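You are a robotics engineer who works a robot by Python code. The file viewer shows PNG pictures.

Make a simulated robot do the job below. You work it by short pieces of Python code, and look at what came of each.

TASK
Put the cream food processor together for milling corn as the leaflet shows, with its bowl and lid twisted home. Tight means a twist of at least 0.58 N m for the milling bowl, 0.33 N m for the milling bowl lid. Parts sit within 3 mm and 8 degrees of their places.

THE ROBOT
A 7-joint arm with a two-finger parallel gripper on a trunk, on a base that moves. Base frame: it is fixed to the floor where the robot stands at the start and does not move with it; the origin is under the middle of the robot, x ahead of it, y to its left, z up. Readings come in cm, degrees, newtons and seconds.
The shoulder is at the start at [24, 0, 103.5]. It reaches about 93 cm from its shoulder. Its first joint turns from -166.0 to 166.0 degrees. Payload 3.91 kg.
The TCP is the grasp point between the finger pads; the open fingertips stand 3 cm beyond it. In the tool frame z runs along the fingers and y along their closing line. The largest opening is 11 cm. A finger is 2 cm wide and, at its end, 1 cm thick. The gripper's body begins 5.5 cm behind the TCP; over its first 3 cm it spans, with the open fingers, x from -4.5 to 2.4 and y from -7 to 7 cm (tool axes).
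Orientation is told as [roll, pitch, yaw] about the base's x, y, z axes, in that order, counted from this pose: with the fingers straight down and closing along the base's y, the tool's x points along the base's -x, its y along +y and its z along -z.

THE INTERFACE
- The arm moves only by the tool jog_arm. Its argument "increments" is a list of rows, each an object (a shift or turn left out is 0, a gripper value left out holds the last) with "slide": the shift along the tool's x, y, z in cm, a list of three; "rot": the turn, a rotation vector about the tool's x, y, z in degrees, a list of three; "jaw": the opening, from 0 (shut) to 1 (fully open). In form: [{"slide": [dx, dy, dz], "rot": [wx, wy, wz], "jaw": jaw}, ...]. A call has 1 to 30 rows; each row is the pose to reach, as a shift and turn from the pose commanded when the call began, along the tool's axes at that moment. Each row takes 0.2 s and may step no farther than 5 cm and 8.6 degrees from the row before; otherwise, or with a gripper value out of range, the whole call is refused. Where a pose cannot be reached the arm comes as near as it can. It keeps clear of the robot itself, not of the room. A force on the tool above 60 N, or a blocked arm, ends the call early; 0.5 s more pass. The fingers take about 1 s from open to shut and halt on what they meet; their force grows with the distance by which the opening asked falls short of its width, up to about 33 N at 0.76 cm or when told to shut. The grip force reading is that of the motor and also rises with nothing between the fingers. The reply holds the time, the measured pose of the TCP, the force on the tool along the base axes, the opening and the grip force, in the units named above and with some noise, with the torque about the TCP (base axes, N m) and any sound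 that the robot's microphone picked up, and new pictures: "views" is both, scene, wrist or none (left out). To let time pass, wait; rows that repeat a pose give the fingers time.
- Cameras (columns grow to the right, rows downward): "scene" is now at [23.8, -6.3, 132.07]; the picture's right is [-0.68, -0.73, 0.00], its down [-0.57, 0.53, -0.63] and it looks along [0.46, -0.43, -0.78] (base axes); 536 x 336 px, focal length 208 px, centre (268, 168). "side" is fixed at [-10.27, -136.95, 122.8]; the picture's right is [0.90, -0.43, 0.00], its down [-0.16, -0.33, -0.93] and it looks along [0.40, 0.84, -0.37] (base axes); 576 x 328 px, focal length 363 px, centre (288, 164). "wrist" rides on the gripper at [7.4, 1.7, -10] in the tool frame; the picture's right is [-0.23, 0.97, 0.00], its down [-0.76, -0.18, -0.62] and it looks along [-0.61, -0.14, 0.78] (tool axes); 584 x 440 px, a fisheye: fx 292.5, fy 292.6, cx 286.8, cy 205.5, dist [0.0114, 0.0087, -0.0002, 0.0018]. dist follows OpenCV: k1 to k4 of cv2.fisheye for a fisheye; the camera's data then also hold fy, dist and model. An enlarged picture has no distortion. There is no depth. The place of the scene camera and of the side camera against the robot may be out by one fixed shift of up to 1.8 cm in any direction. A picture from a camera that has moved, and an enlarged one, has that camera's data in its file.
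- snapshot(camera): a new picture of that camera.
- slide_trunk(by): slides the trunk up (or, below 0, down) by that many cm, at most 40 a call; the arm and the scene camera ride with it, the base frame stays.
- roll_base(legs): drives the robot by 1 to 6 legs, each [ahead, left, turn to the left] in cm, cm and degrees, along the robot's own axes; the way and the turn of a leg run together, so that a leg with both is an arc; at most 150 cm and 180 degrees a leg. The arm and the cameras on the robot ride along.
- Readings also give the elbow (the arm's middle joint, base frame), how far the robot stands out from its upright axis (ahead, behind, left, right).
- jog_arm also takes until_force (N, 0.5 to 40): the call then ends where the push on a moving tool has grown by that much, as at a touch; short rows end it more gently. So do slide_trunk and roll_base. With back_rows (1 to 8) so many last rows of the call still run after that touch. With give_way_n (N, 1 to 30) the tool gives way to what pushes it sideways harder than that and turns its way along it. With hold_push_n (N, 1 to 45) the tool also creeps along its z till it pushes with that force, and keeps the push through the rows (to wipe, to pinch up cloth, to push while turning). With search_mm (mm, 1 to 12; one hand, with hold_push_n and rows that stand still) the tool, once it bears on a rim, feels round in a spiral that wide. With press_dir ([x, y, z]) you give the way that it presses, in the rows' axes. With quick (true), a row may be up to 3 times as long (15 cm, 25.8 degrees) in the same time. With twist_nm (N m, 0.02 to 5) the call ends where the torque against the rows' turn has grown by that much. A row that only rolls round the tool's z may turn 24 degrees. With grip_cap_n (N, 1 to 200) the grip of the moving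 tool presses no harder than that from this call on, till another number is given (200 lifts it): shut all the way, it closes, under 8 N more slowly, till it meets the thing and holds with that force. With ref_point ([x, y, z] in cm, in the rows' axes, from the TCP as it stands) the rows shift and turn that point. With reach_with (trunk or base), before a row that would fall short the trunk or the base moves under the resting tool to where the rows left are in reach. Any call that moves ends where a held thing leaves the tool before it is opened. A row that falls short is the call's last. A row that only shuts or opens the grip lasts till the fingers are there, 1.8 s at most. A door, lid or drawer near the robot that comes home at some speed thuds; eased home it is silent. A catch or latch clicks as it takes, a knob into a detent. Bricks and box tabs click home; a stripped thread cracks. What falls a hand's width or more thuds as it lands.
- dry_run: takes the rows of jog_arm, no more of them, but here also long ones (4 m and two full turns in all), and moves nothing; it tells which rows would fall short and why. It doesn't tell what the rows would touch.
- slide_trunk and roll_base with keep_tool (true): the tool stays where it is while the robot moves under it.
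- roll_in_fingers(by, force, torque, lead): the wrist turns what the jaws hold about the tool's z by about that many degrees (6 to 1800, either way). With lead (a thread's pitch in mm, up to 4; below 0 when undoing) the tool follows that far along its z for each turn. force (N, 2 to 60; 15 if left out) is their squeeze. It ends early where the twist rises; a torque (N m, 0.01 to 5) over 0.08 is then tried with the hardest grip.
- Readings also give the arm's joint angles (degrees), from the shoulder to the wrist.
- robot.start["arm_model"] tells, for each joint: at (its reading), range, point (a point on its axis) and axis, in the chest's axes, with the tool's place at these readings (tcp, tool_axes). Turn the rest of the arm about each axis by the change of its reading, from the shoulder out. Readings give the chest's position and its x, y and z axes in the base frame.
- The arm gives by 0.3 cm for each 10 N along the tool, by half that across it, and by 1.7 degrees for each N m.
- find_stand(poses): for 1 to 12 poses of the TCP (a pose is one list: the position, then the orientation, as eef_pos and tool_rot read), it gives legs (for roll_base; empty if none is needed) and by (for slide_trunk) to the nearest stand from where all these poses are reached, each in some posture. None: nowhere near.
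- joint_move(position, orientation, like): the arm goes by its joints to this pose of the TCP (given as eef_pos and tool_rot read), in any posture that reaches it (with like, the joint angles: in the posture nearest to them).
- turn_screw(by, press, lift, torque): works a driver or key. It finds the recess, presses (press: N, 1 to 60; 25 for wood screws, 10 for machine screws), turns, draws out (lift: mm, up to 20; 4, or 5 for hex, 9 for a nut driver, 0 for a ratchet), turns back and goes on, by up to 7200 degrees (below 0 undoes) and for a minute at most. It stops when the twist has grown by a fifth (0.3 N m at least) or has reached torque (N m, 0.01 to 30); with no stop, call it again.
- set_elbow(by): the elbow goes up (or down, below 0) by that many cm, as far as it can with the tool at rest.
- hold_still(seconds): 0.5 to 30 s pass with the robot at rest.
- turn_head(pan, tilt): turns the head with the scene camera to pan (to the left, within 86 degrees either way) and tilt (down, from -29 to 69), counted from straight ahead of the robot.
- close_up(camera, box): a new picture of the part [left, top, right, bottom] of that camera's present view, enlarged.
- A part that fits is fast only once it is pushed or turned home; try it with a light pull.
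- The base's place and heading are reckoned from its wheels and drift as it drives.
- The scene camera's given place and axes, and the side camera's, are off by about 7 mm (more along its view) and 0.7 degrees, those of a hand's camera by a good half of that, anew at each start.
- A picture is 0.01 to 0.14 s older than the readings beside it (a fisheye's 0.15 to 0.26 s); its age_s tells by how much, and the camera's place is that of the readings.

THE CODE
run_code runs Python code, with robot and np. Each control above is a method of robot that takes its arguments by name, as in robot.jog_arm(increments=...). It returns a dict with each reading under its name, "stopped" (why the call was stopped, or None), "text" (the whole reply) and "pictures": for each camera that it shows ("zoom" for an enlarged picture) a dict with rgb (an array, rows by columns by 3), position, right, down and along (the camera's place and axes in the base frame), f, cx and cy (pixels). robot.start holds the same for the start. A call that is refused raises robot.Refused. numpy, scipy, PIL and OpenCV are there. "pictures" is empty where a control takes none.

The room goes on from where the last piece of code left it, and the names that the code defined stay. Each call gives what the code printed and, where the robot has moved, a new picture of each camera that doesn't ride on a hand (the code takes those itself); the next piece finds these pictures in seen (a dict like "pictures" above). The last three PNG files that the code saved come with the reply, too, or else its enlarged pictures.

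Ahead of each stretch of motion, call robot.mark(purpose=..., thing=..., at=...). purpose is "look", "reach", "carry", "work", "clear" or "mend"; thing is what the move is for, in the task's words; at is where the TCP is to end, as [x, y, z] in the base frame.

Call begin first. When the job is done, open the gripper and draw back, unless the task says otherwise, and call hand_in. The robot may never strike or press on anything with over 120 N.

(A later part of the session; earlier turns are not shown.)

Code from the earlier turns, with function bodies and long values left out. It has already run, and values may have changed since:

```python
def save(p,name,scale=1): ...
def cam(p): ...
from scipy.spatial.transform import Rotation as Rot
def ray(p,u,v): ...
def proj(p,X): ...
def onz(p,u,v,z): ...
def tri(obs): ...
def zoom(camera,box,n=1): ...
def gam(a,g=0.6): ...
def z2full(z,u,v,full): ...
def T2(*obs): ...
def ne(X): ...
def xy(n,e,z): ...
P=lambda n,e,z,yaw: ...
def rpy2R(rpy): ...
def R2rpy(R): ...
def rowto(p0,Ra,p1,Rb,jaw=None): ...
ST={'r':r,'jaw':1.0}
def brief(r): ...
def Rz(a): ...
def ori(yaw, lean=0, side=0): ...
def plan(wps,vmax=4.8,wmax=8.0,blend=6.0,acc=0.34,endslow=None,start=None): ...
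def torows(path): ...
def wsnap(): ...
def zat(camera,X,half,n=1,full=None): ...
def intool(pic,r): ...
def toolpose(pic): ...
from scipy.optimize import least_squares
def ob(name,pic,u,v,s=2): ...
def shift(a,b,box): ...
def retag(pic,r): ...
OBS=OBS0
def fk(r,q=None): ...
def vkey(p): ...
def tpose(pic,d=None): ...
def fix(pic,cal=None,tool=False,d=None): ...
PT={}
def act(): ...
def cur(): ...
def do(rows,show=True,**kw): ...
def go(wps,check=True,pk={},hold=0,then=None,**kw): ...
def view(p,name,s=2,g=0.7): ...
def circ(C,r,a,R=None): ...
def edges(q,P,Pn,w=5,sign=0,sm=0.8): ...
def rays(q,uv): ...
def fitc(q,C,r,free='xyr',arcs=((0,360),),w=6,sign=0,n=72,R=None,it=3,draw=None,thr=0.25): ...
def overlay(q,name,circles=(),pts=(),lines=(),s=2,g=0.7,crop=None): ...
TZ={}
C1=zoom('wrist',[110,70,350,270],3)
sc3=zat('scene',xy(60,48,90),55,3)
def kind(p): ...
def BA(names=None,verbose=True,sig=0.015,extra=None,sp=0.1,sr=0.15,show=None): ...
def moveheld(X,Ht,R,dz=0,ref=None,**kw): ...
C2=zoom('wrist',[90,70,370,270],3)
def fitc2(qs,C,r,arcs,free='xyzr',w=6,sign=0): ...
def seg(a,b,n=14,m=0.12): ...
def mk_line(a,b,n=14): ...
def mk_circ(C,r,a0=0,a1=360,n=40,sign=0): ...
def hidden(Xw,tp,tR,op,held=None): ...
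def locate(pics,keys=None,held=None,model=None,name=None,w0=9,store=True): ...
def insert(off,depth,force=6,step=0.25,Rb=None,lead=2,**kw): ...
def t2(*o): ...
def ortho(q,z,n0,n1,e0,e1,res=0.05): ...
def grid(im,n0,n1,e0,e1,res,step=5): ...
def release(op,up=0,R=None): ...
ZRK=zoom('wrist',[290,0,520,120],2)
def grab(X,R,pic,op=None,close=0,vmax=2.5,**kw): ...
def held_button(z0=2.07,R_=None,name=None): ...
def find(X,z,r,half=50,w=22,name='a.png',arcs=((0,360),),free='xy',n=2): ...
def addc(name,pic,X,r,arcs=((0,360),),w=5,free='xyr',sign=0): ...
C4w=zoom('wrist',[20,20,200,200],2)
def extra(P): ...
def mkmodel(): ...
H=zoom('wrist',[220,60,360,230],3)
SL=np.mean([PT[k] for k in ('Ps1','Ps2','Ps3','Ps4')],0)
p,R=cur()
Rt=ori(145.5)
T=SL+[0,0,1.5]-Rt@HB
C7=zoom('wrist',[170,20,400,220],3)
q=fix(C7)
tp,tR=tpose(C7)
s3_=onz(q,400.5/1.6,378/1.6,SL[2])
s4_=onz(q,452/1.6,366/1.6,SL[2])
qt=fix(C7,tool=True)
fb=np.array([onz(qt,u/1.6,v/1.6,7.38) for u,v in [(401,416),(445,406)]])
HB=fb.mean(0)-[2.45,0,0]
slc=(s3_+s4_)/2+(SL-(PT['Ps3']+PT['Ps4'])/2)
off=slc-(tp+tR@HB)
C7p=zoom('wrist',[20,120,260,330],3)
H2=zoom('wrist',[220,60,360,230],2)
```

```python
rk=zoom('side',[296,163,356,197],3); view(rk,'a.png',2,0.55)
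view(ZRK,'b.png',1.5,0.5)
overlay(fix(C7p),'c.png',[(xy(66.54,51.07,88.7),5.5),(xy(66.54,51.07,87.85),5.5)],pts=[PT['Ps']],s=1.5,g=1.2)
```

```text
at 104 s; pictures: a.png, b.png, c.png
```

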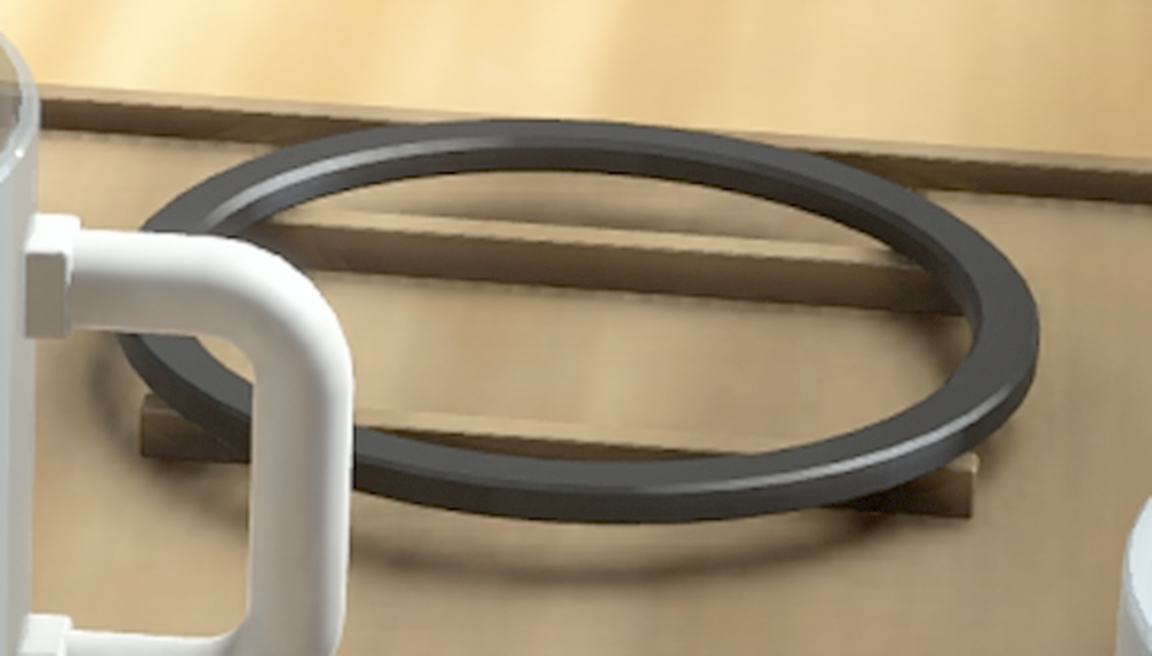

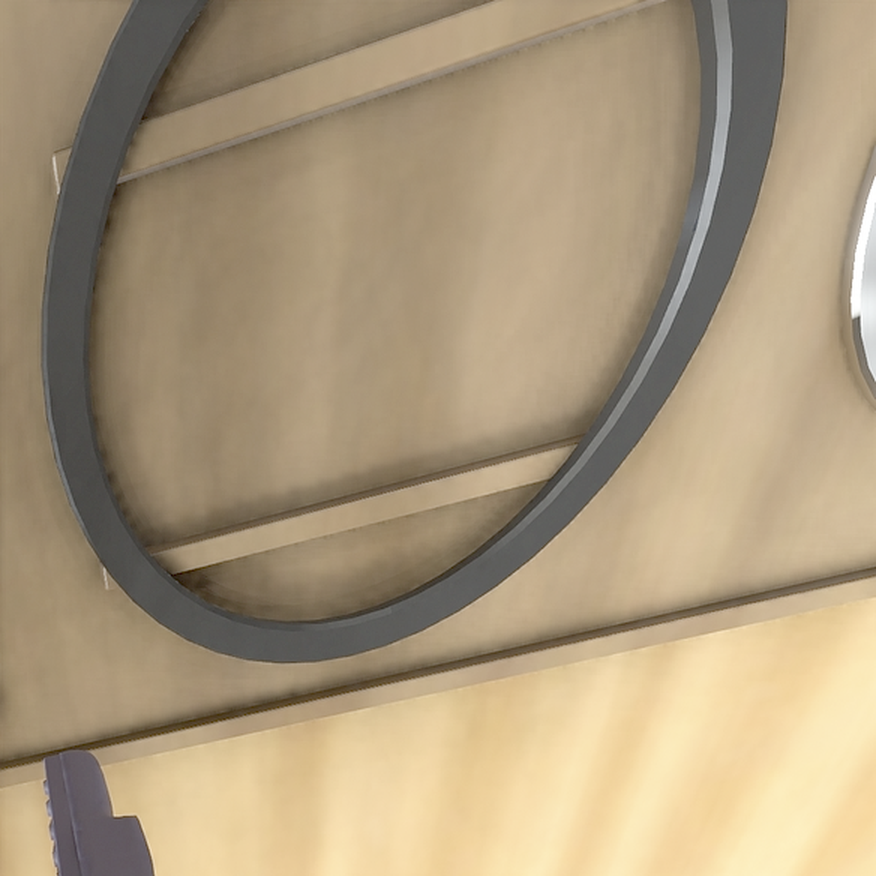

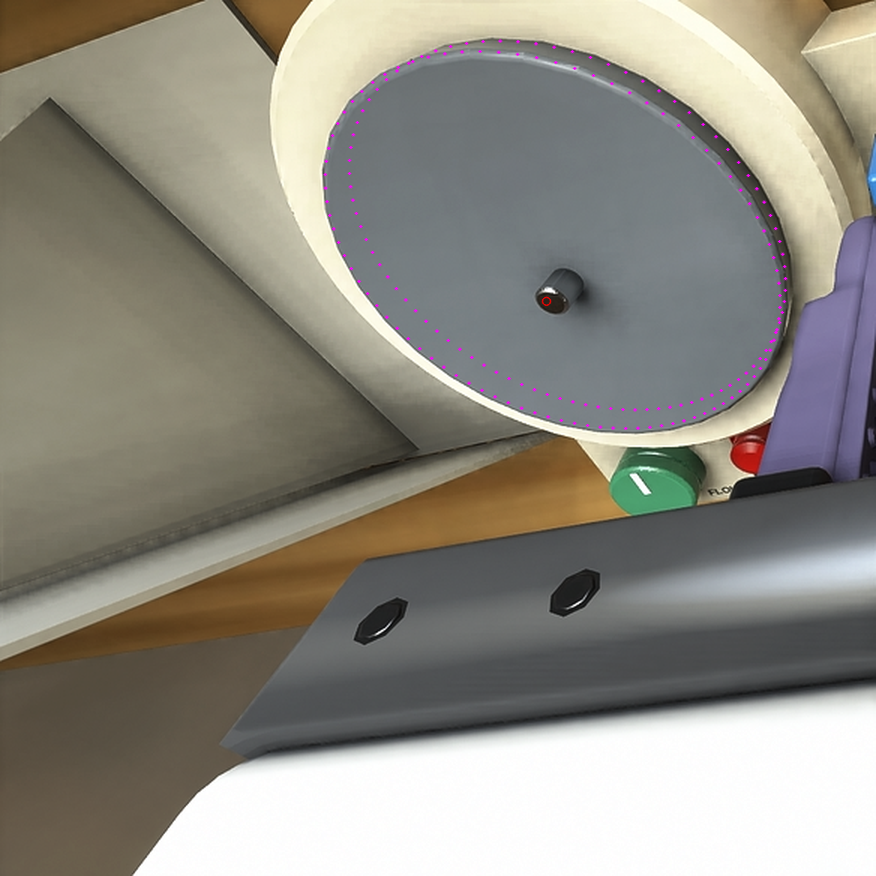

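```python
ob('Ps',C7p,550.5,300,1.5)
for n,a in dict(Ps3=(400.5,378),Ps4=(452,366)).items(): ob(n,C7,*a,1.6)
addc('dialtop',C7p,xy(55.39,55.52,86.0),1.68,w=6,arcs=((-60,100),))
OBS.pop('dialtop')
BA(extra=extra,show=('Ps',)); mkmodel()
AX=PT['Ps'].copy()
qs=[fix(C1),fix(C4w),fix(C7p)]
def rz(qs,arcs,z,r,sign,w=5,free='zr',C=None):
    C=AX if C is None else C
    c,r_,m=fitc2(qs,[C[0],C[1],z],r,arcs,free=free,w=w,sign=sign); return ne(c),round(r_,3),m
print('chamfer in',rz([fix(C1),fix(C4w),fix(C2)],[(-175,-60),(-175,-60),(-155,-85)],87.9,7.05,-1))
print('plate bottom',rz([fix(C1),fix(C4w),fix(C7p)],[(-160,-100),(-160,-115),(-130,-60)],87.9,5.55,1))
print('plate silhouette',rz([fix(C1),fix(C7p),fix(sc3)],[(-50,40),(10,170),(-60,40)],88.75,5.55,1))
print('plate sil free',rz([fix(C1),fix(C7p),fix(sc3)],[(-50,40),(10,170),(-60,40)],88.75,5.55,1,free='xyzr'))
RKc=xy(66.9,-26,82.15)
q=fix(ZRK); d=[]
print('ring outer',[ (ne(c),r_,s) for c,r_,s in [fitc(q,RKc,6.55,'xyr',w=14,it=4,sign=1,arcs=((20,170),),draw=d)]])
c=d[0][0]; print('ring inner bottom',fitc(q,c-[0,0,0.45],5.65,'r',w=8,sign=-1,arcs=((30,170),),draw=d))
overlay(q,'a.png',d,s=1.2,g=0.5)
q=fix(TZ['ring']); d=[]; print([ (ne(c),r_,s) for c,r_,s in [fitc(q,RKc,6.55,'xyr',w=8,it=4,sign=1,arcs=((-120,90),),draw=d)]])
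q=fix(rk); overlay(q,'b.png',[(c,6.55),(c-[0,0,0.55],6.55),(c,5.65)],s=1.6,g=0.55)
```

```text
dialtop [55.4   55.304 86.   ] 1.686 (0.23, 27, 32)
cal [-0.418  0.301 -0.031 -0.055  0.083 -0.109  0.966  0.097  2.971] sd [0.049 0.041 0.065 0.13  0.151 0.115 0.014 0.019 0.044] 
 {'side': array([ 1.835, -0.731, -0.358, -0.125, -0.337, -0.275]), 'scene': array([ 0.187, -0.789, -0.89 ,  0.569, -0.883,  0.078]), 'scene2': array([ 0.531,  0.211, -0.841,  0.86 , -0.051,  0.201])} rms 0.5946112253532468
view [ 62. -64. 106.] [ 0.168 -0.011  0.049  0.016 -0.088 -0.003]
view [ 64. -64.  99.] [-0.124  0.022  0.026  0.031  0.1    0.009]
view [ 64. -64.  99.] [-0.149  0.024 -0.062  0.015  0.023 -0.003]
view [ 70. -68. 103.] [ 0.096 -0.027  0.018  0.014 -0.156 -0.048]
view [ 54.  36. 107.] [ 0.009  0.008  0.059  0.081  0.052 -0.023]
view [55. 38. 99.] [-0.028 -0.051  0.022  0.085 -0.002 -0.033]
view [ 54.  43. 100.] [-0.015 -0.058 -0.054  0.012  0.034  0.022]
view [ 63.  54. 100.] [-0.018  0.012 -0.016  0.002  0.004 -0.044]
view [ 74.  40. 104.] [ 0.051  0.094 -0.032  0.027 -0.019  0.037]
Ps [66.557 51.04  89.904] [0.066 0.058 0.076] [0.03, 0.07, 0.05, 0.01, 0.02]
Ps1 [63.998 41.033 85.141] [0.053 0.058 0.077] [0.01, 0.02, 0.02, 0.01]
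Ps2 [64.    41.99  85.137] [0.052 0.057 0.077] [0.02, 0.01, 0.01, 0.01]
Ps3 [69.194 42.041 85.134] [0.059 0.063 0.077] [0.02, 0.02, 0.01, 0.0]
Ps4 [69.209 41.078 85.143] [0.059 0.064 0.077] [0.01, 0.02, 0.0, 0.01]
chamfer in (array([66.557, 51.04 , 87.948]), np.float64(7.096), 0.25)
plate bottom (array([66.557, 51.04 , 87.96 ]), np.float64(5.56), 0.33)
plate silhouette (array([66.557, 51.04 , 88.857]), np.float64(5.61), 0.72)
plate sil free (array([66.531, 51.002, 88.926]), np.float64(5.551), 0.61)
ring outer [(array([ 66.615, -26.042,  82.15 ]), np.float64(6.6063447853458745), (0.05, 29, 29))]
ring inner bottom (array([ 39.631, -59.541,  81.7  ]), np.float64(5.707792174067472), (0.14, 25, 26))
[(array([ 66.417, -25.824,  82.15 ]), np.float64(6.605252401626813), (0.2, 38, 42))]
at 104 s; pictures: a.png, b.png
```

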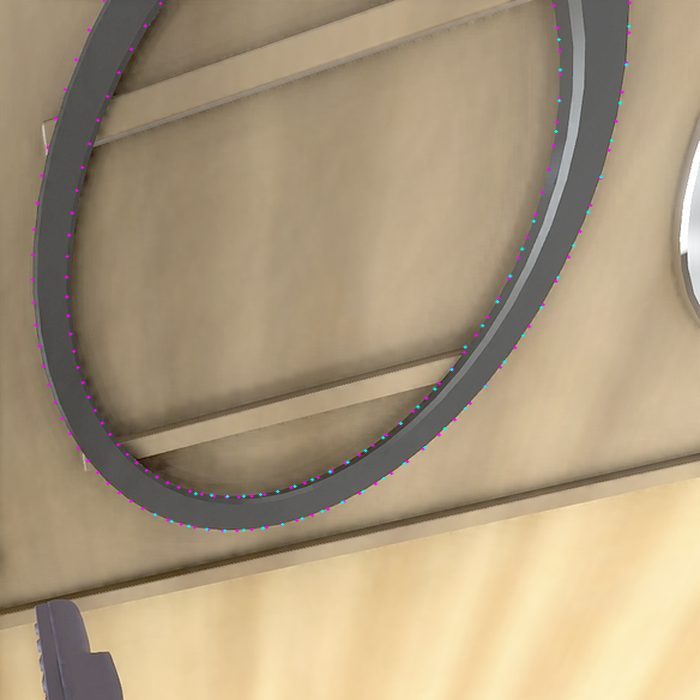

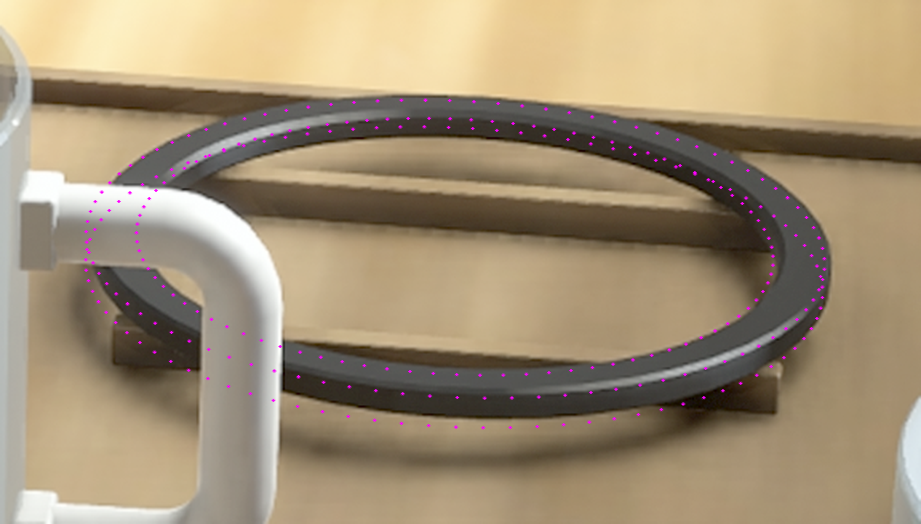

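```python
robot.mark(purpose='clear',thing='filter',at=list(xy(66.7,41.6,96)))
release(1.3)
p,R=cur()
robot.mark(purpose='reach',thing='black ring',at=list(xy(66.6,-32.2,84.9)))
go([(p+[0,0,8],R,None),(xy(66.6,-29,96),ori(145),2.6),(xy(66.6,-32.2,89.5),ori(145),2.6)],pk=dict(endslow=0.3),hold=3)
K1=zoom('wrist',[30,10,340,290],3); q=fix(K1); d=[]
RKc=xy(66.6,-26,82.17)
c,rr,s=fitc(q,RKc,6.6,'xyz',w=12,it=4,sign=1,arcs=((-10,170),),draw=d); print(ne(c),rr,s)
overlay(q,'a.png',d,s=1.5,g=0.55)
sc=zat('scene',SL,45,2); view(sc,'b.png',1.2,1.0)
```

```text
t=110.5 ne=[ 66.55  -32.471  89.22 ] rot=[-0.2, 0.0, 145.0] F=[0.1, -0.1, -0.7] M=[-0.02, 0.03, 0.03] open=2.46 grip=0.1 q=[-26.7, 95.2, 95.8, 118.5, 88.2, 82.6, -91.2] elb=[ 64.   3. 114.] chz=111.52 stop=None ['mean force: [-0.19, -0.04, -0.27]', "joints allow a turn about the tool's z of: [260.0, -80.0]"]
[ 66.612 -25.847  82.037] 6.6 (0.01, 25, 26)
at 111 s; pictures: scene, side, a.png, b.png
```

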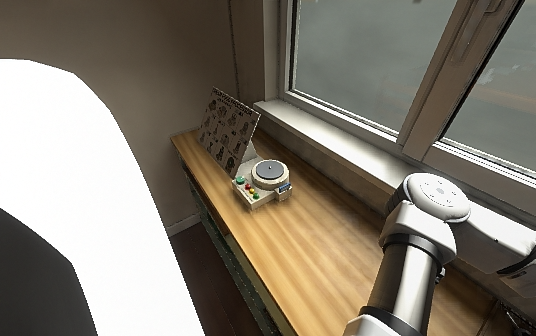

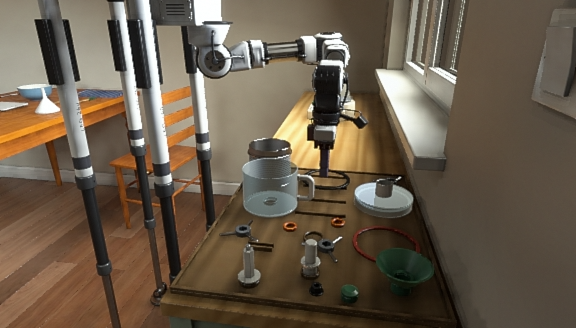

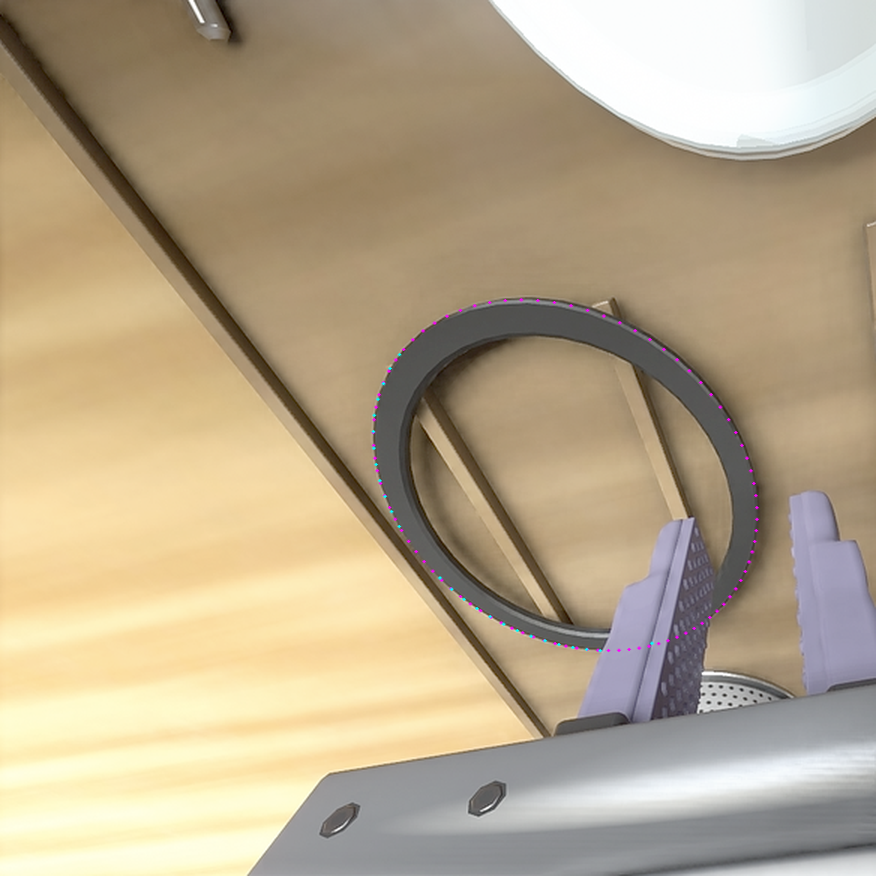

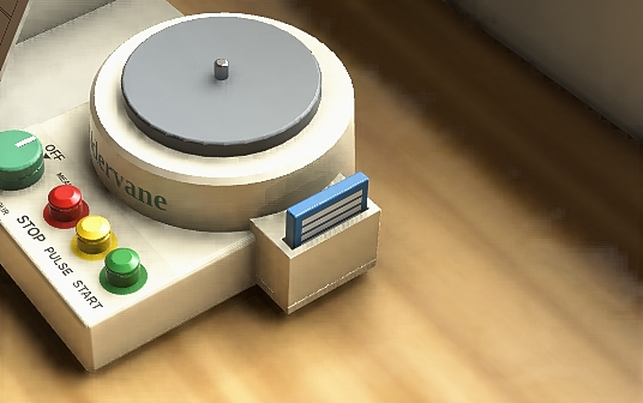

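```python
def walls(q,C,Rm,spec,n=72):
    """spec: list of (type,r,ztop,zbot,sign[,arcs]); type 'o' outer wall, 'i' inner wall, 'c' plain circle at ztop. Rm[:,2] is up. yields local pts"""
    out=[]; o=(np.array(q['position'])-C)@Rm
    for sp in spec:
        ty,r,zt,zb,sg=sp[:5]; arcs=sp[5] if len(sp)>5 else ((0,360),)
        for a0,a1 in arcs:
            a=np.radians(np.linspace(a0,a1,max(5,int(n*abs(a1-a0)/360)),endpoint=False)); nx=np.stack([np.cos(a),np.sin(a)],1)
            face=((o[:2]-r*nx)*nx).sum(1)>0
            if ty=='i': face=~face
            for zz,m in (((zt,~face),(zb,face)) if ty!='c' else ((zt,np.ones(len(a),bool)),)):
                if zz is None: continue
                out.append((circ([0,0,zz],r,a),circ([0,0,zz],r*1.03,a),m,sg))
    return out
def fitrev(pics,C,spec,tool=False,tilt=False,free='xyz',w=10,Rm=None,name=None,n=72,held=None,s=1.3,g=0.6,prior=None,quiet=False,thr=0.1):
    pics=pics if isinstance(pics,list) else [pics]
    R0_=Rm if Rm is not None else (np.diag([1.,-1,-1]) if tool is True else np.eye(3))
    x=np.array([*C,0,0],float); idx=['xyz'.index(c) for c in free]+([3,4] if tilt else []); op=ST['r']['opening']
    RM=lambda x: Rot.from_rotvec([x[3],x[4],0],degrees=True).as_matrix()@R0_
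    Q=[fix(p,tool=bool(tool)) for p in pics]
    for it,ww in enumerate((w,max(w/2,3),3,2.5)):
        L=[]
        for p,q in zip(pics,Q):
            tp,tR=((np.zeros(3),np.eye(3)) if tool else tpose(p)) if kind(p)=='wrist' else (None,None)
            for Pl,Pn,m,sg in walls(q,x[:3],RM(x),spec,n):
                P=x[:3]+Pl@RM(x).T; uv,st=edges(q,P,x[:3]+Pn@RM(x).T,ww,sg); m=m&(st>thr)
                if tp is not None: m&=~hidden(P,tp,tR,op,held)
                u0=proj(q,P); tg=np.gradient(u0,axis=0); n2=np.stack([tg[:,1],-tg[:,0]],1); n2/=np.linalg.norm(n2,axis=1)[:,None]
                if m.any(): L.append((q,Pl[m],uv[m],n2[m]))
        def res(y):
            z=x.copy(); z[idx]=y; Rr=RM(z)
            o=[((proj(q,z[:3]+Pl@Rr.T)-uv)*n2).sum(1) for q,Pl,uv,n2 in L]
            if prior is not None: o.append(np.array(prior(z)))
            return np.concatenate(o)
        sol=least_squares(res,x[idx],loss='cauchy',f_scale=[3,1.5,0.8,0.7][it]); x[idx]=sol.x
    f=np.abs(sol.fun); sd=np.sqrt(np.diag(np.linalg.pinv(sol.jac.T@sol.jac)))*0.5
    if not quiet: print('fitrev',x[:3] if tool else ne(x[:3]),'tilt',x[3:],'sd',sd,'med',np.median(f).round(2),'inl',int((f<1).sum()),len(f))
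    if name:
        q=Q[0]; overlay(q,name,[(np.zeros(3),0.001,None,l[2]) for l in L if l[0] is q]+[(x[:3]+RM(x)[:,2]*zz,sp[1],RM(x)) for sp in spec for zz in sp[2:4] if zz is not None],s=s,g=g)
    return x[:3],RM(x)
K2=zoom('wrist',[80,70,320,290],3)
RING=[('o',6.6,-0.08,-0.42,1),('i',5.7,-0.08,-0.42,-1)]
c,_=fitrev([K2,K1],xy(66.6,-25.9,82.2),RING,name='a.png',w=6)
for ro,ri in ((6.6,5.65),(6.55,5.7),(6.65,5.7),(6.6,5.75)): fitrev([K2,K1],c,[('o',ro,-0.08,-0.42,1),('i',ri,-0.08,-0.42,-1)],w=3)
print('tool',ne(tpose(K2)[0]),ne(act()[0]))
rk2=zoom('side',[296,158,356,192],3); tp,tR=tpose(K2)
overlay(fix(rk2),'b.png',[(c,6.55),(c-[0,0,0.5],6.55)],pts=[tp+tR@[1,2.0,3],tp+tR@[-1,2.0,3]],s=1.6,g=0.55)
```

```text
fitrev [ 66.626 -25.887  82.144] tilt [0. 0.] sd [0.004 0.005 0.008] med 0.58 inl 154 219
fitrev [ 66.633 -25.91   82.174] tilt [0. 0.] sd [0.003 0.003 0.006] med 0.24 inl 200 222
fitrev [ 66.677 -25.959  82.281] tilt [0. 0.] sd [0.003 0.005 0.008] med 0.7 inl 111 216
fitrev [ 66.58  -25.84   82.034] tilt [0. 0.] sd [0.003 0.003 0.006] med 0.25 inl 200 219
fitrev [ 66.626 -25.896  82.152] tilt [0. 0.] sd [0.004 0.005 0.008] med 0.7 inl 111 215
tool [ 66.439 -32.456  89.155] [ 66.518 -32.444  89.223]
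at 111 s; pictures: a.png, b.png
```

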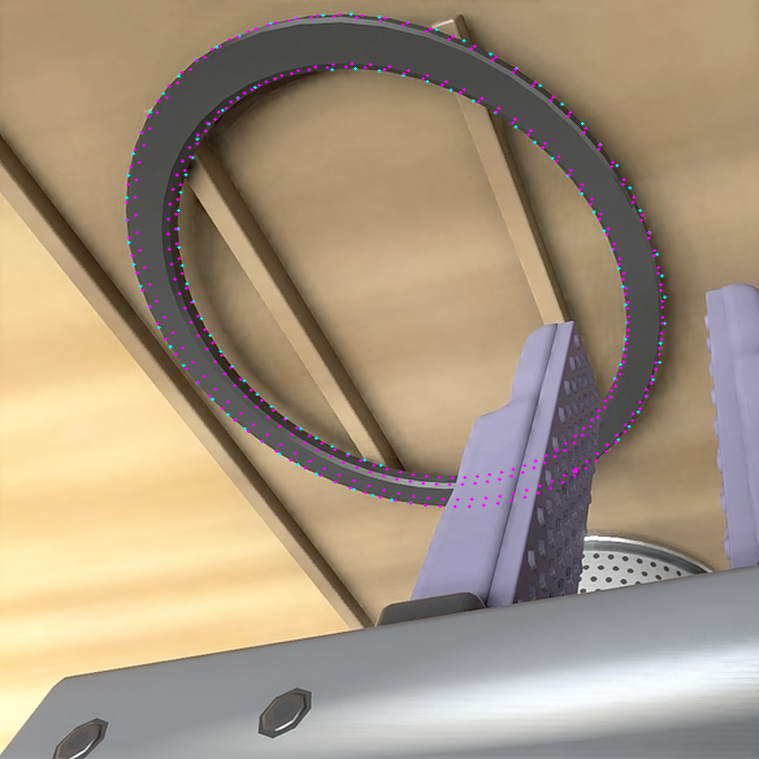

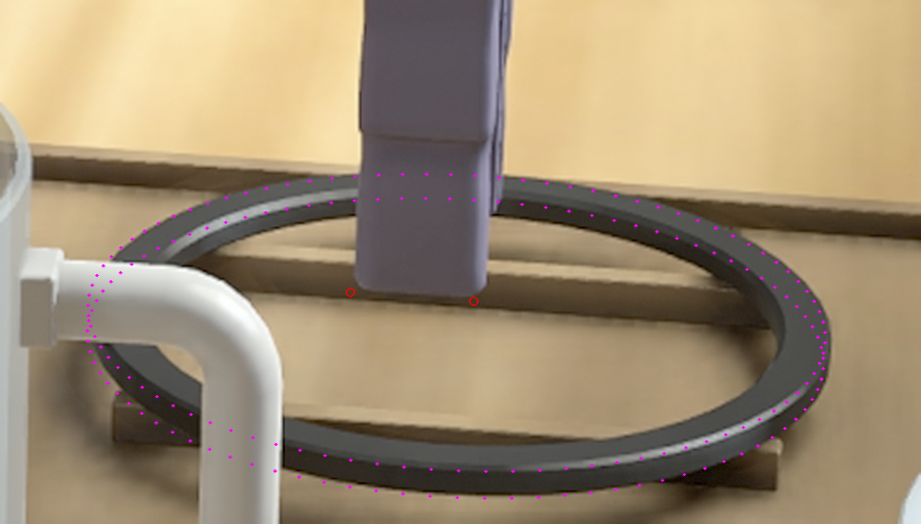

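```python
RING=[('o',6.6,-0.08,-0.42,1),('i',5.65,-0.08,-0.42,-1)]
c,_=fitrev([K2,K1],c,RING,w=3)
grab(c+xy(0,-6.11,2.97-0.40),ori(145),K2,op=2.4,vmax=2)
def held_ring(spec,C0,box=[40,60,330,330],name='a.png',w=12,Rm=None):
    H=zoom('wrist',box,3); return fitrev([H],C0,spec,tool=True,tilt=True,name=name,w=w,Rm=Rm)
hc,hR=held_ring(RING,[0,-6.11,2.57])
```

```text
fitrev [ 66.633 -25.91   82.174] tilt [0. 0.] sd [0.003 0.003 0.006] med 0.24 inl 200 222
t=112.8 ne=[ 66.761 -31.883  84.83 ] rot=[-0.2, 0.0, 145.0] F=[-0.3, 0.0, -0.7] M=[-0.02, 0.01, 0.0] open=0.9 grip=32.5 q=[-26.8, 92.2, 100.9, 117.9, 93.2, 79.5, -91.0] elb=[ 64.   4. 112.] chz=111.52 stop=None ["joints allow a turn about the tool's z of: [260.0, -80.0]"]
fitrev [-0.007 -6.073  2.675] tilt [0.432 0.455] sd [0.004 0.018 0.03  0.168 0.111] med 0.22 inl 62 76
at 113 s; pictures: scene, side, a.png
```

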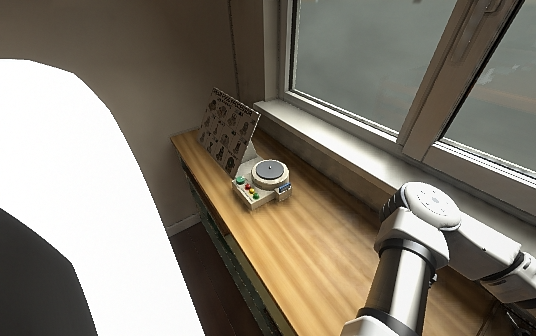

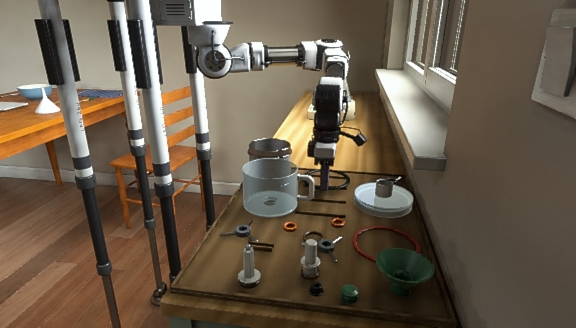

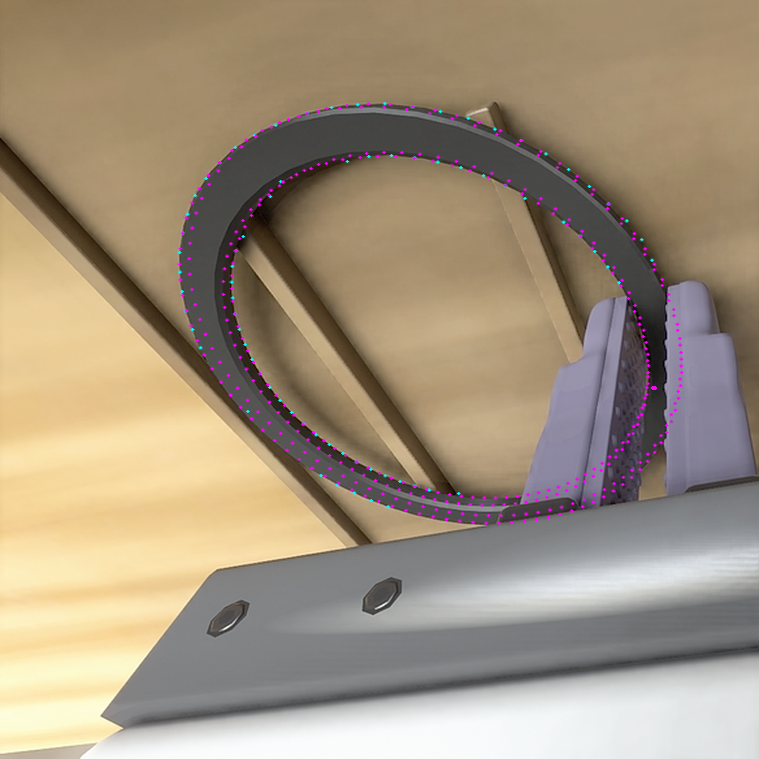

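```python
robot.mark(purpose='carry',thing='black ring',at=list(xy(66.55,44.9,92)))
p,R=cur()
go([(p+[0,0,4],R,None)],pk=dict(vmax=1.8,acc=0.3))
hc,hR=held_ring(RING,hc,box=[60,60,320,320],w=14)
```

```text
t=114.3 ne=[ 66.824 -31.851  89.   ] rot=[-0.2, 0.0, 145.0] F=[-0.4, 0.3, -0.1] M=[0.03, 0.0, 0.01] open=0.9 grip=33.1 q=[-27.6, 95.2, 96.4, 118.7, 88.5, 82.0, -90.6] elb=[ 64.   4. 114.] chz=111.52 stop=None ["joints allow a turn about the tool's z of: [260.0, -80.0]"]
fitrev [-0.002 -6.11   2.712] tilt [0.589 0.125] sd [0.003 0.014 0.023 0.133 0.1  ] med 0.25 inl 81 88
at 114 s; pictures: scene, side, a.png
```

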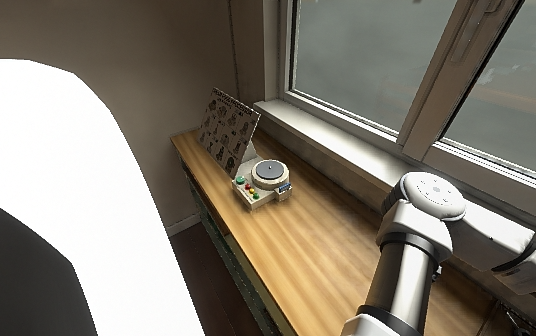

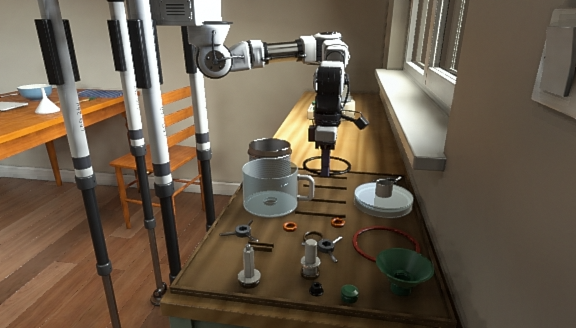

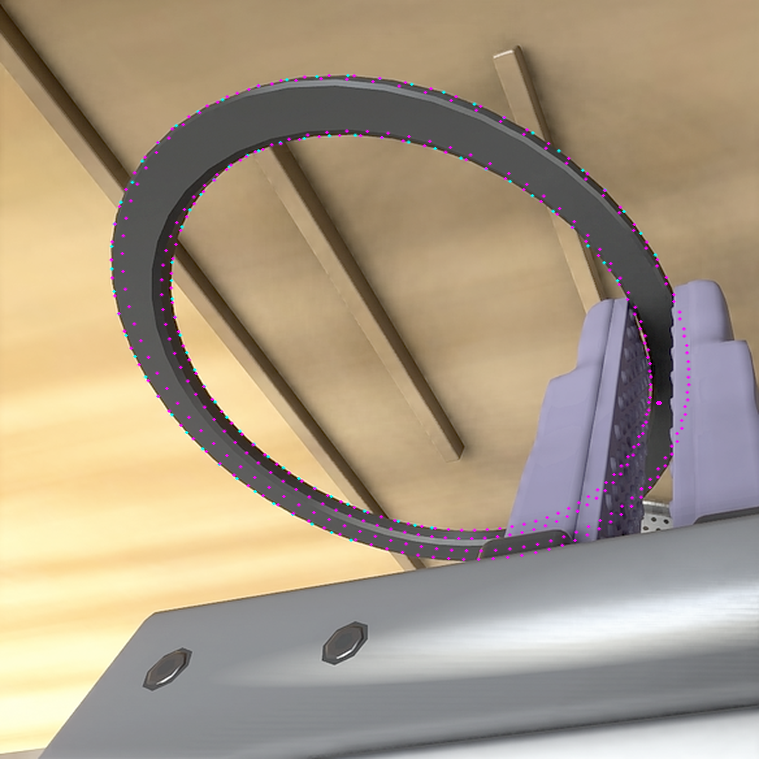

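```python
p,R=cur(); Rt=ori(145,0,1.5); HB=hc+hR@[0,0,-0.5]
PLT=np.array([AX[0],AX[1],88.95])
T=PLT+[0,0,2.2]-Rt@HB
go([(p+xy(0,8,7),R,None),(T+[0,0,3],Rt,None),(T,Rt,None)],pk=dict(vmax=4.2,blend=5,acc=0.25,endslow=0.25),hold=3)
K3=zoom('wrist',[60,40,320,320],3)
hc,hR=fitrev([K3],hc,RING,tool=True,tilt=True,w=5,Rm=hR,name='a.png',g=1.0)
```

```text
t=119.6 ne=[66.573 45.028 94.41 ] rot=[1.4, -0.1, 144.9] F=[-0.2, -0.3, -1.4] M=[-0.01, 0.02, 0.0] open=0.9 grip=32.6 q=[-85.7, 93.4, 89.2, 58.3, 86.5, 93.3, 27.6] elb=[ 36.  26. 113.] chz=110.94 stop=None ['mean force: [0.14, 0.22, -0.4]', "joints allow a turn about the tool's z of: [140.0, -200.0]"]
fitrev [-0.    -6.111  2.714] tilt [-0.035 -0.024] sd [0.004 0.015 0.024 0.141 0.107] med 0.26 inl 88 90
at 120 s; pictures: scene, side, a.png
```

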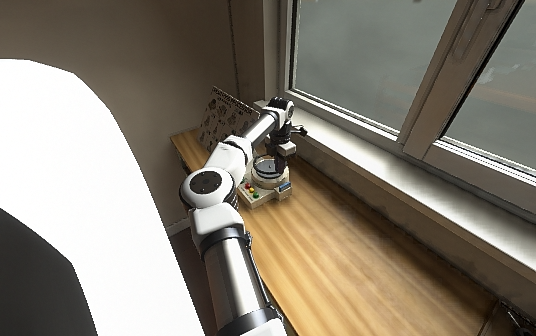

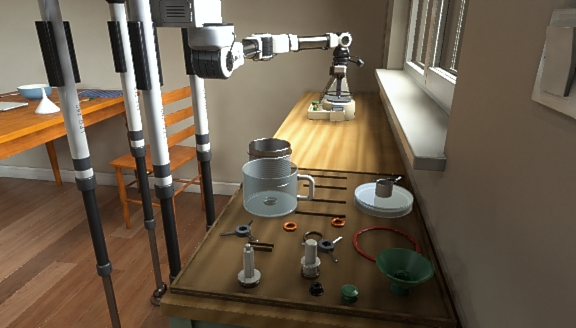

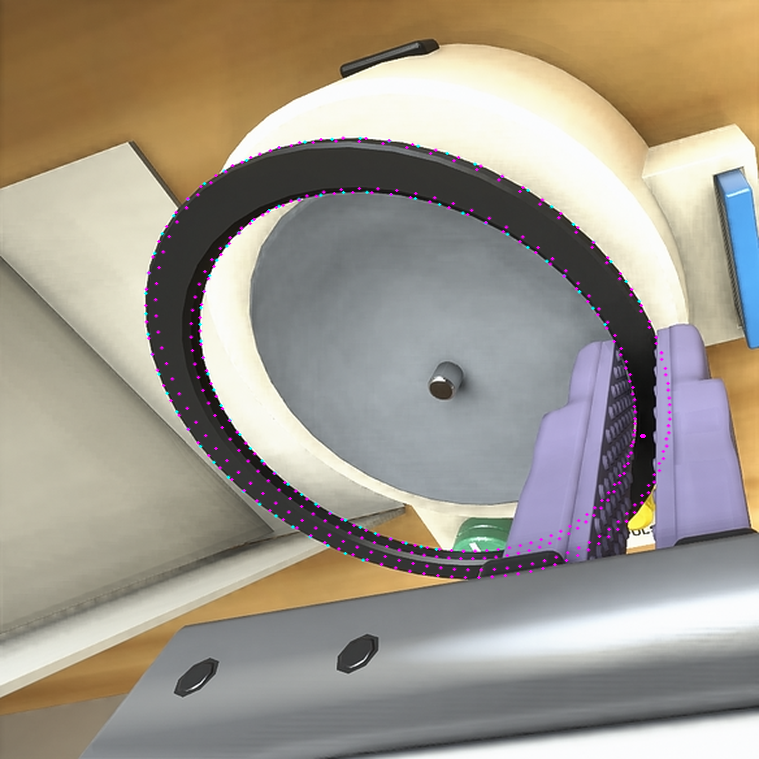

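```python
PLATE=[('c',5.58,-0.06,None,1,((20,150),))]
c,_=fitrev([K3],PLT,PLATE,w=5,free='xy'); c2,_=fitrev([K3],PLT,PLATE,w=5,name='a.png',g=1.0)
Ks=zat('wrist',PT['Ps'],25,3); q=fix(Ks); d=[]
s_,rr,st_=fitc(q,PT['Ps'],0.3,'xyr',w=10,it=4,draw=d); print('shaft',ne(s_),rr,st_); overlay(q,'b.png',d,s=0.8,g=1)
print('pick',ne(onz(fix(K3),441/1.3,387/1.3,PT['Ps'][2])))
tp,tR=tpose(K3); HB=hc+hR@[0,0,-0.5]; print('ring bottom centre',ne(tp+tR@HB),'normal',ne(tR@hR[:,2]),'act',ne(act()[0]-tp))
```

```text
fitrev [66.397 51.206 88.95 ] tilt [0. 0.] sd [0.01  0.009] med 0.24 inl 24 24
fitrev [66.43  51.153 89.008] tilt [0. 0.] sd [0.011 0.097 0.09 ] med 0.12 inl 24 24
shaft [66.498 51.151 89.904] 0.3139060520614195 (0.87, 24, 43)
pick [66.463 51.198 89.904]
ring bottom centre [66.464 51.138 91.088] normal [0.004 0.014 1.   ] act [ 0.098 -0.037 -0.051]
at 120 s; pictures: a.png, b.png
```

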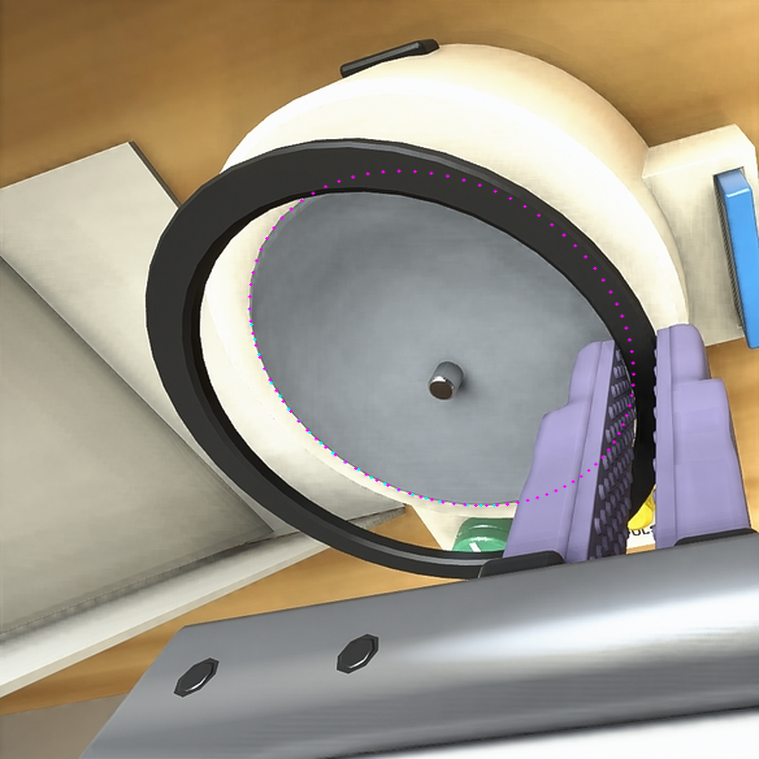

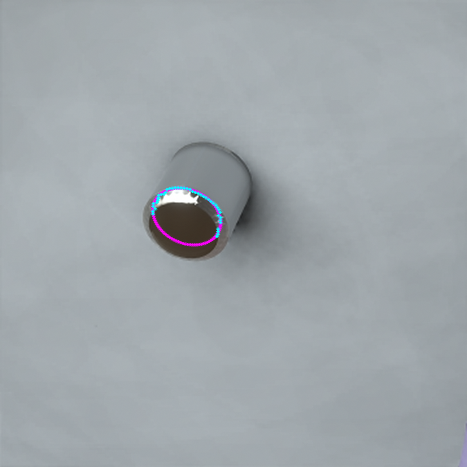

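```python
insert(xy(-0.03,0.04,0),2.7,force=3,step=0.25)
K4=zoom('wrist',[60,40,320,320],3)
hc2,hR2=fitrev([K4],hc,RING[:1],tool=True,tilt=True,w=8,Rm=hR,name='a.png',g=1.0)
tp,tR=tpose(K4); print('ring bottom centre',ne(tp+tR@(hc2+hR2@[0,0,-0.5])),'normal',ne(tR@hR2[:,2]),'tip z',(tp+tR@[0,-1,2.97])[2])
sd=zoom('side',[312,85,364,115],3); view(sd,'b.png',1.6,1.0)
```

```text
t=122.5 ne=[66.43  45.074 92.13 ] rot=[1.4, -0.1, 144.9] F=[-0.1, 1.3, 1.6] M=[-0.01, -0.01, -0.01] open=0.89 grip=33.3 q=[-85.9, 91.6, 90.2, 58.7, 87.4, 91.5, 27.5] elb=[ 36.  26. 112.] chz=110.94 stop=stopped in row 11: the force on the tool changed by as much as was asked; the commanded pose now lies on the row's line, as far along as the tool got ["joints allow a turn about the tool's z of: [140.0, -200.0]", "stopped in row 11: the force on the tool changed by as much as was asked; the commanded pose now lies on the row's line, as far along as the tool got"]
went [-0.097 -0.02  -2.365]
fitrev [-0.004 -6.073  2.632] tilt [-0.292 -0.168] sd [0.004 0.023 0.042 0.235 0.125] med 0.04 inl 43 43
ring bottom centre [66.339 51.015 88.742] normal [0.006 0.019 1.   ] tip z 89.02358637886051
at 122 s; pictures: scene, side, a.png, b.png
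```

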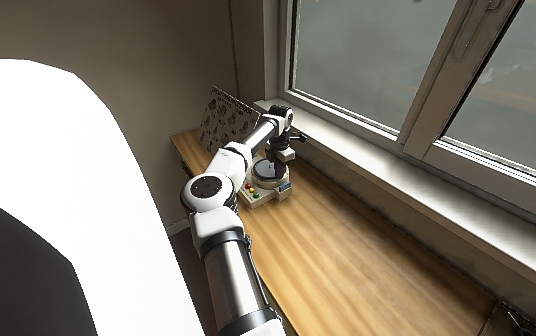

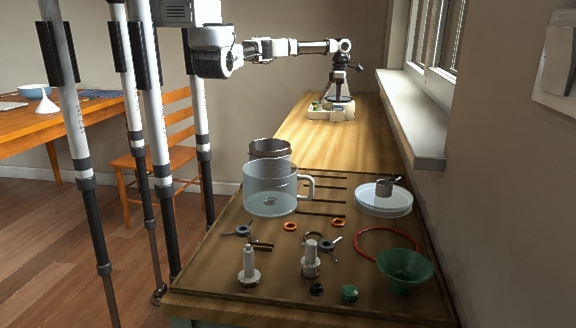

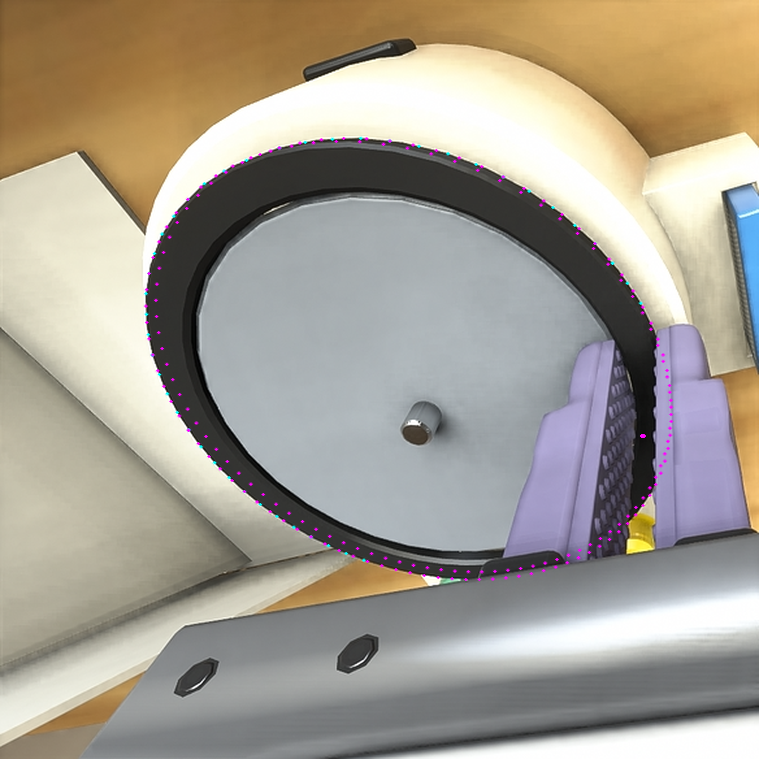

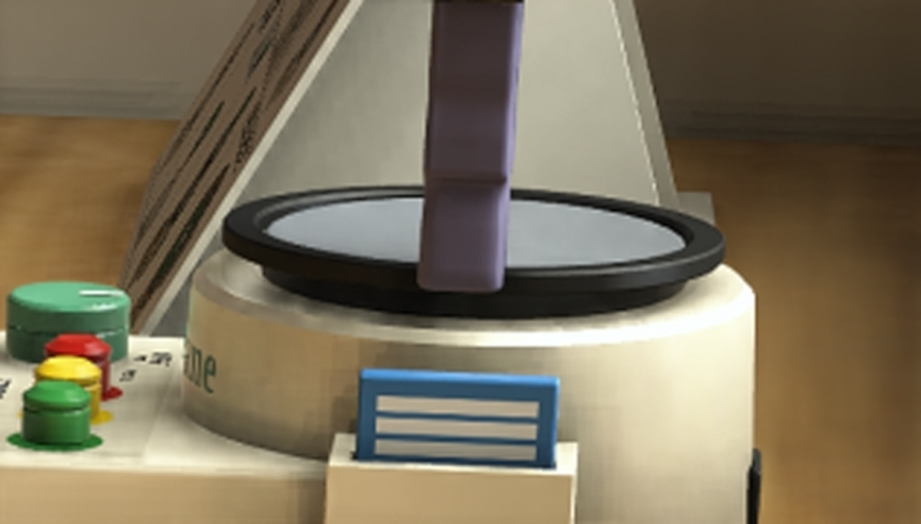

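```python
robot.mark(purpose='clear',thing='black ring',at=list(xy(66.5,45,93)))
r=do([{'jaw':2.0/11},{'slide':[0,0,-0.4],'jaw':2.2/11},{'slide':[0,0,-1.0],'jaw':2.4/11},{'slide':[0,0,-1.0],'jaw':2.4/11}])
K5=zoom('wrist',[60,40,320,320],3)
c,Rr=fitrev([K5],[AX[0],AX[1],88.45],RING[:1],tilt=True,w=12,name='a.png',g=1.0)
sd=zoom('side',[312,85,364,115],3); view(sd,'b.png',1.6,1.0)
```

```text
t=123.7 ne=[66.312 45.138 93.11 ] rot=[1.5, 0.2, 144.8] F=[-0.4, -0.1, 0.2] M=[-0.01, 0.01, -0.01] open=2.36 grip=0.1 q=[-86.1, 92.3, 89.6, 58.7, 86.7, 92.2, 27.6] elb=[ 36.  26. 113.] chz=110.94 stop=None ["joints allow a turn about the tool's z of: [140.0, -200.0]"]
fitrev [66.394 50.882 88.784] tilt [0.202 0.   ] sd [0.005 0.005 0.011 0.096 0.122] med 0.02 inl 60 60
at 124 s; pictures: scene, side, a.png, b.png
```

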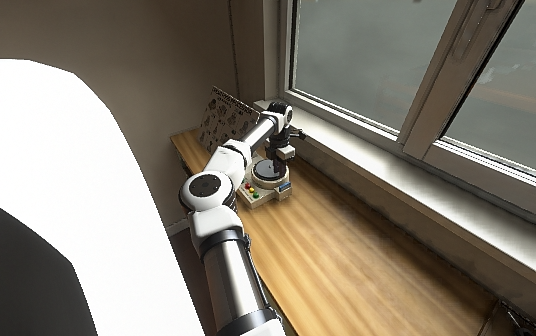

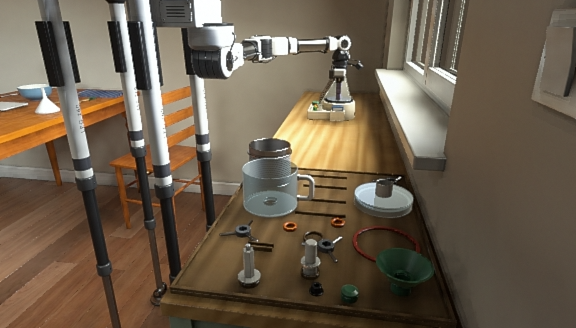

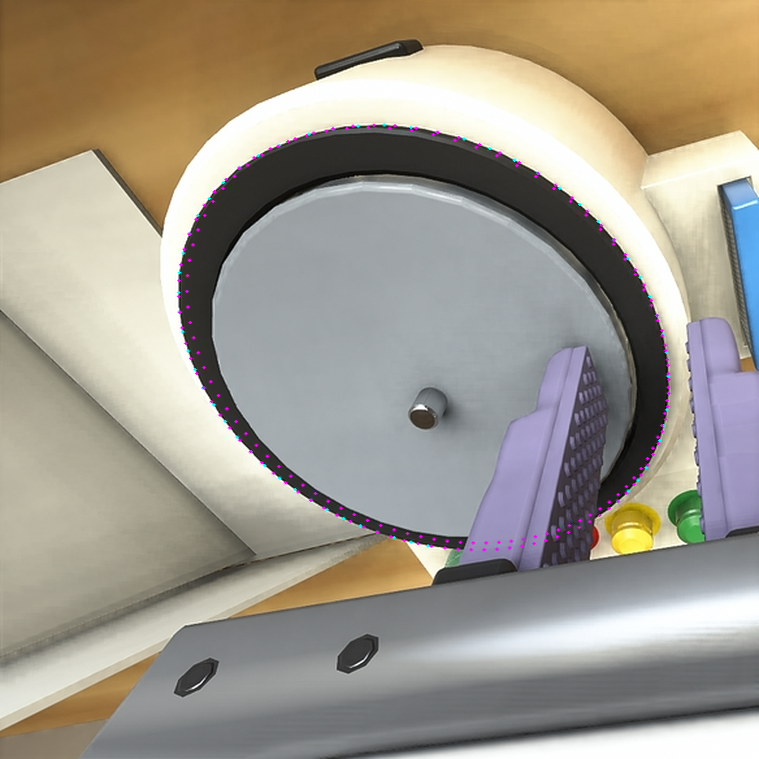

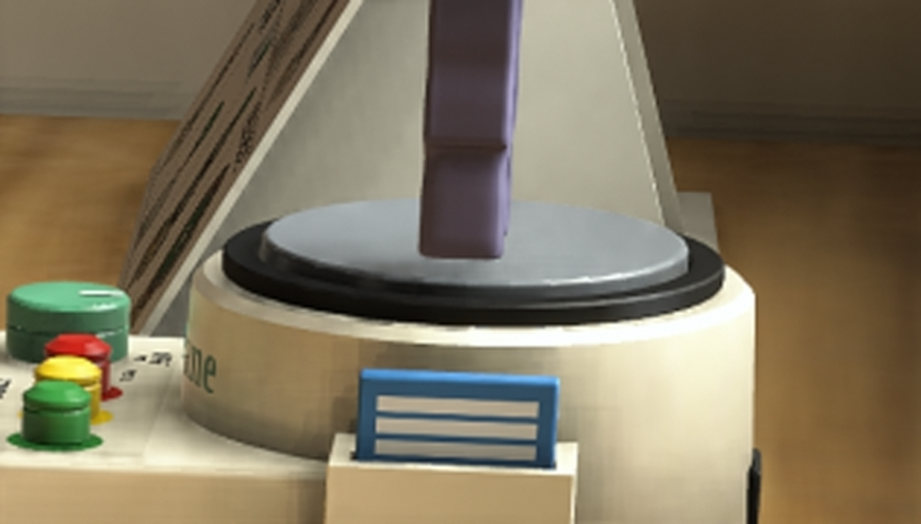

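```python
robot.mark(purpose='work',thing='black ring',at=list(xy(66.4,42.9,91.4)))
p,R=cur()
tp,tR=tpose(K5)
rows=[rowto(p,R,p+xy(0,-1.0,0),ori(145)),rowto(p,R,p+xy(0.05,-2.15,-0.2),ori(145)),rowto(p,R,p+xy(0.05,-2.2,-0.6),ori(145))]
rows+=[rowto(p,R,p+xy(0.05,-2.2,-0.6-0.3*i),ori(145)) for i in range(1,9)]
r=do(rows,until_force=17); ST['Rc']=ori(145); print('tip z',act()[0][2]-2.97)
K6=zoom('wrist',[150,100,340,260],2); view(K6,'a.png',1,1.0)
```

```text
t=126.8 ne=[66.567 42.961 91.7  ] rot=[-0.2, -0.1, 144.9] F=[0.8, -0.2, 3.8] M=[0.06, -0.06, 0.0] open=2.41 grip=0.7 q=[-88.7, 91.7, 90.8, 66.7, 88.4, 89.8, 22.2] elb=[ 34.  26. 112.] chz=110.92 stop=stopped in row 11: the force on the tool changed by as much as was asked; the commanded pose now lies on the row's line, as far along as the tool got ["joints allow a turn about the tool's z of: [150.0, -190.0]", "stopped in row 11: the force on the tool changed by as much as was asked; the commanded pose now lies on the row's line, as far along as the tool got"]
tip z 88.65066652508473
at 127 s; pictures: scene, side, a.png
```

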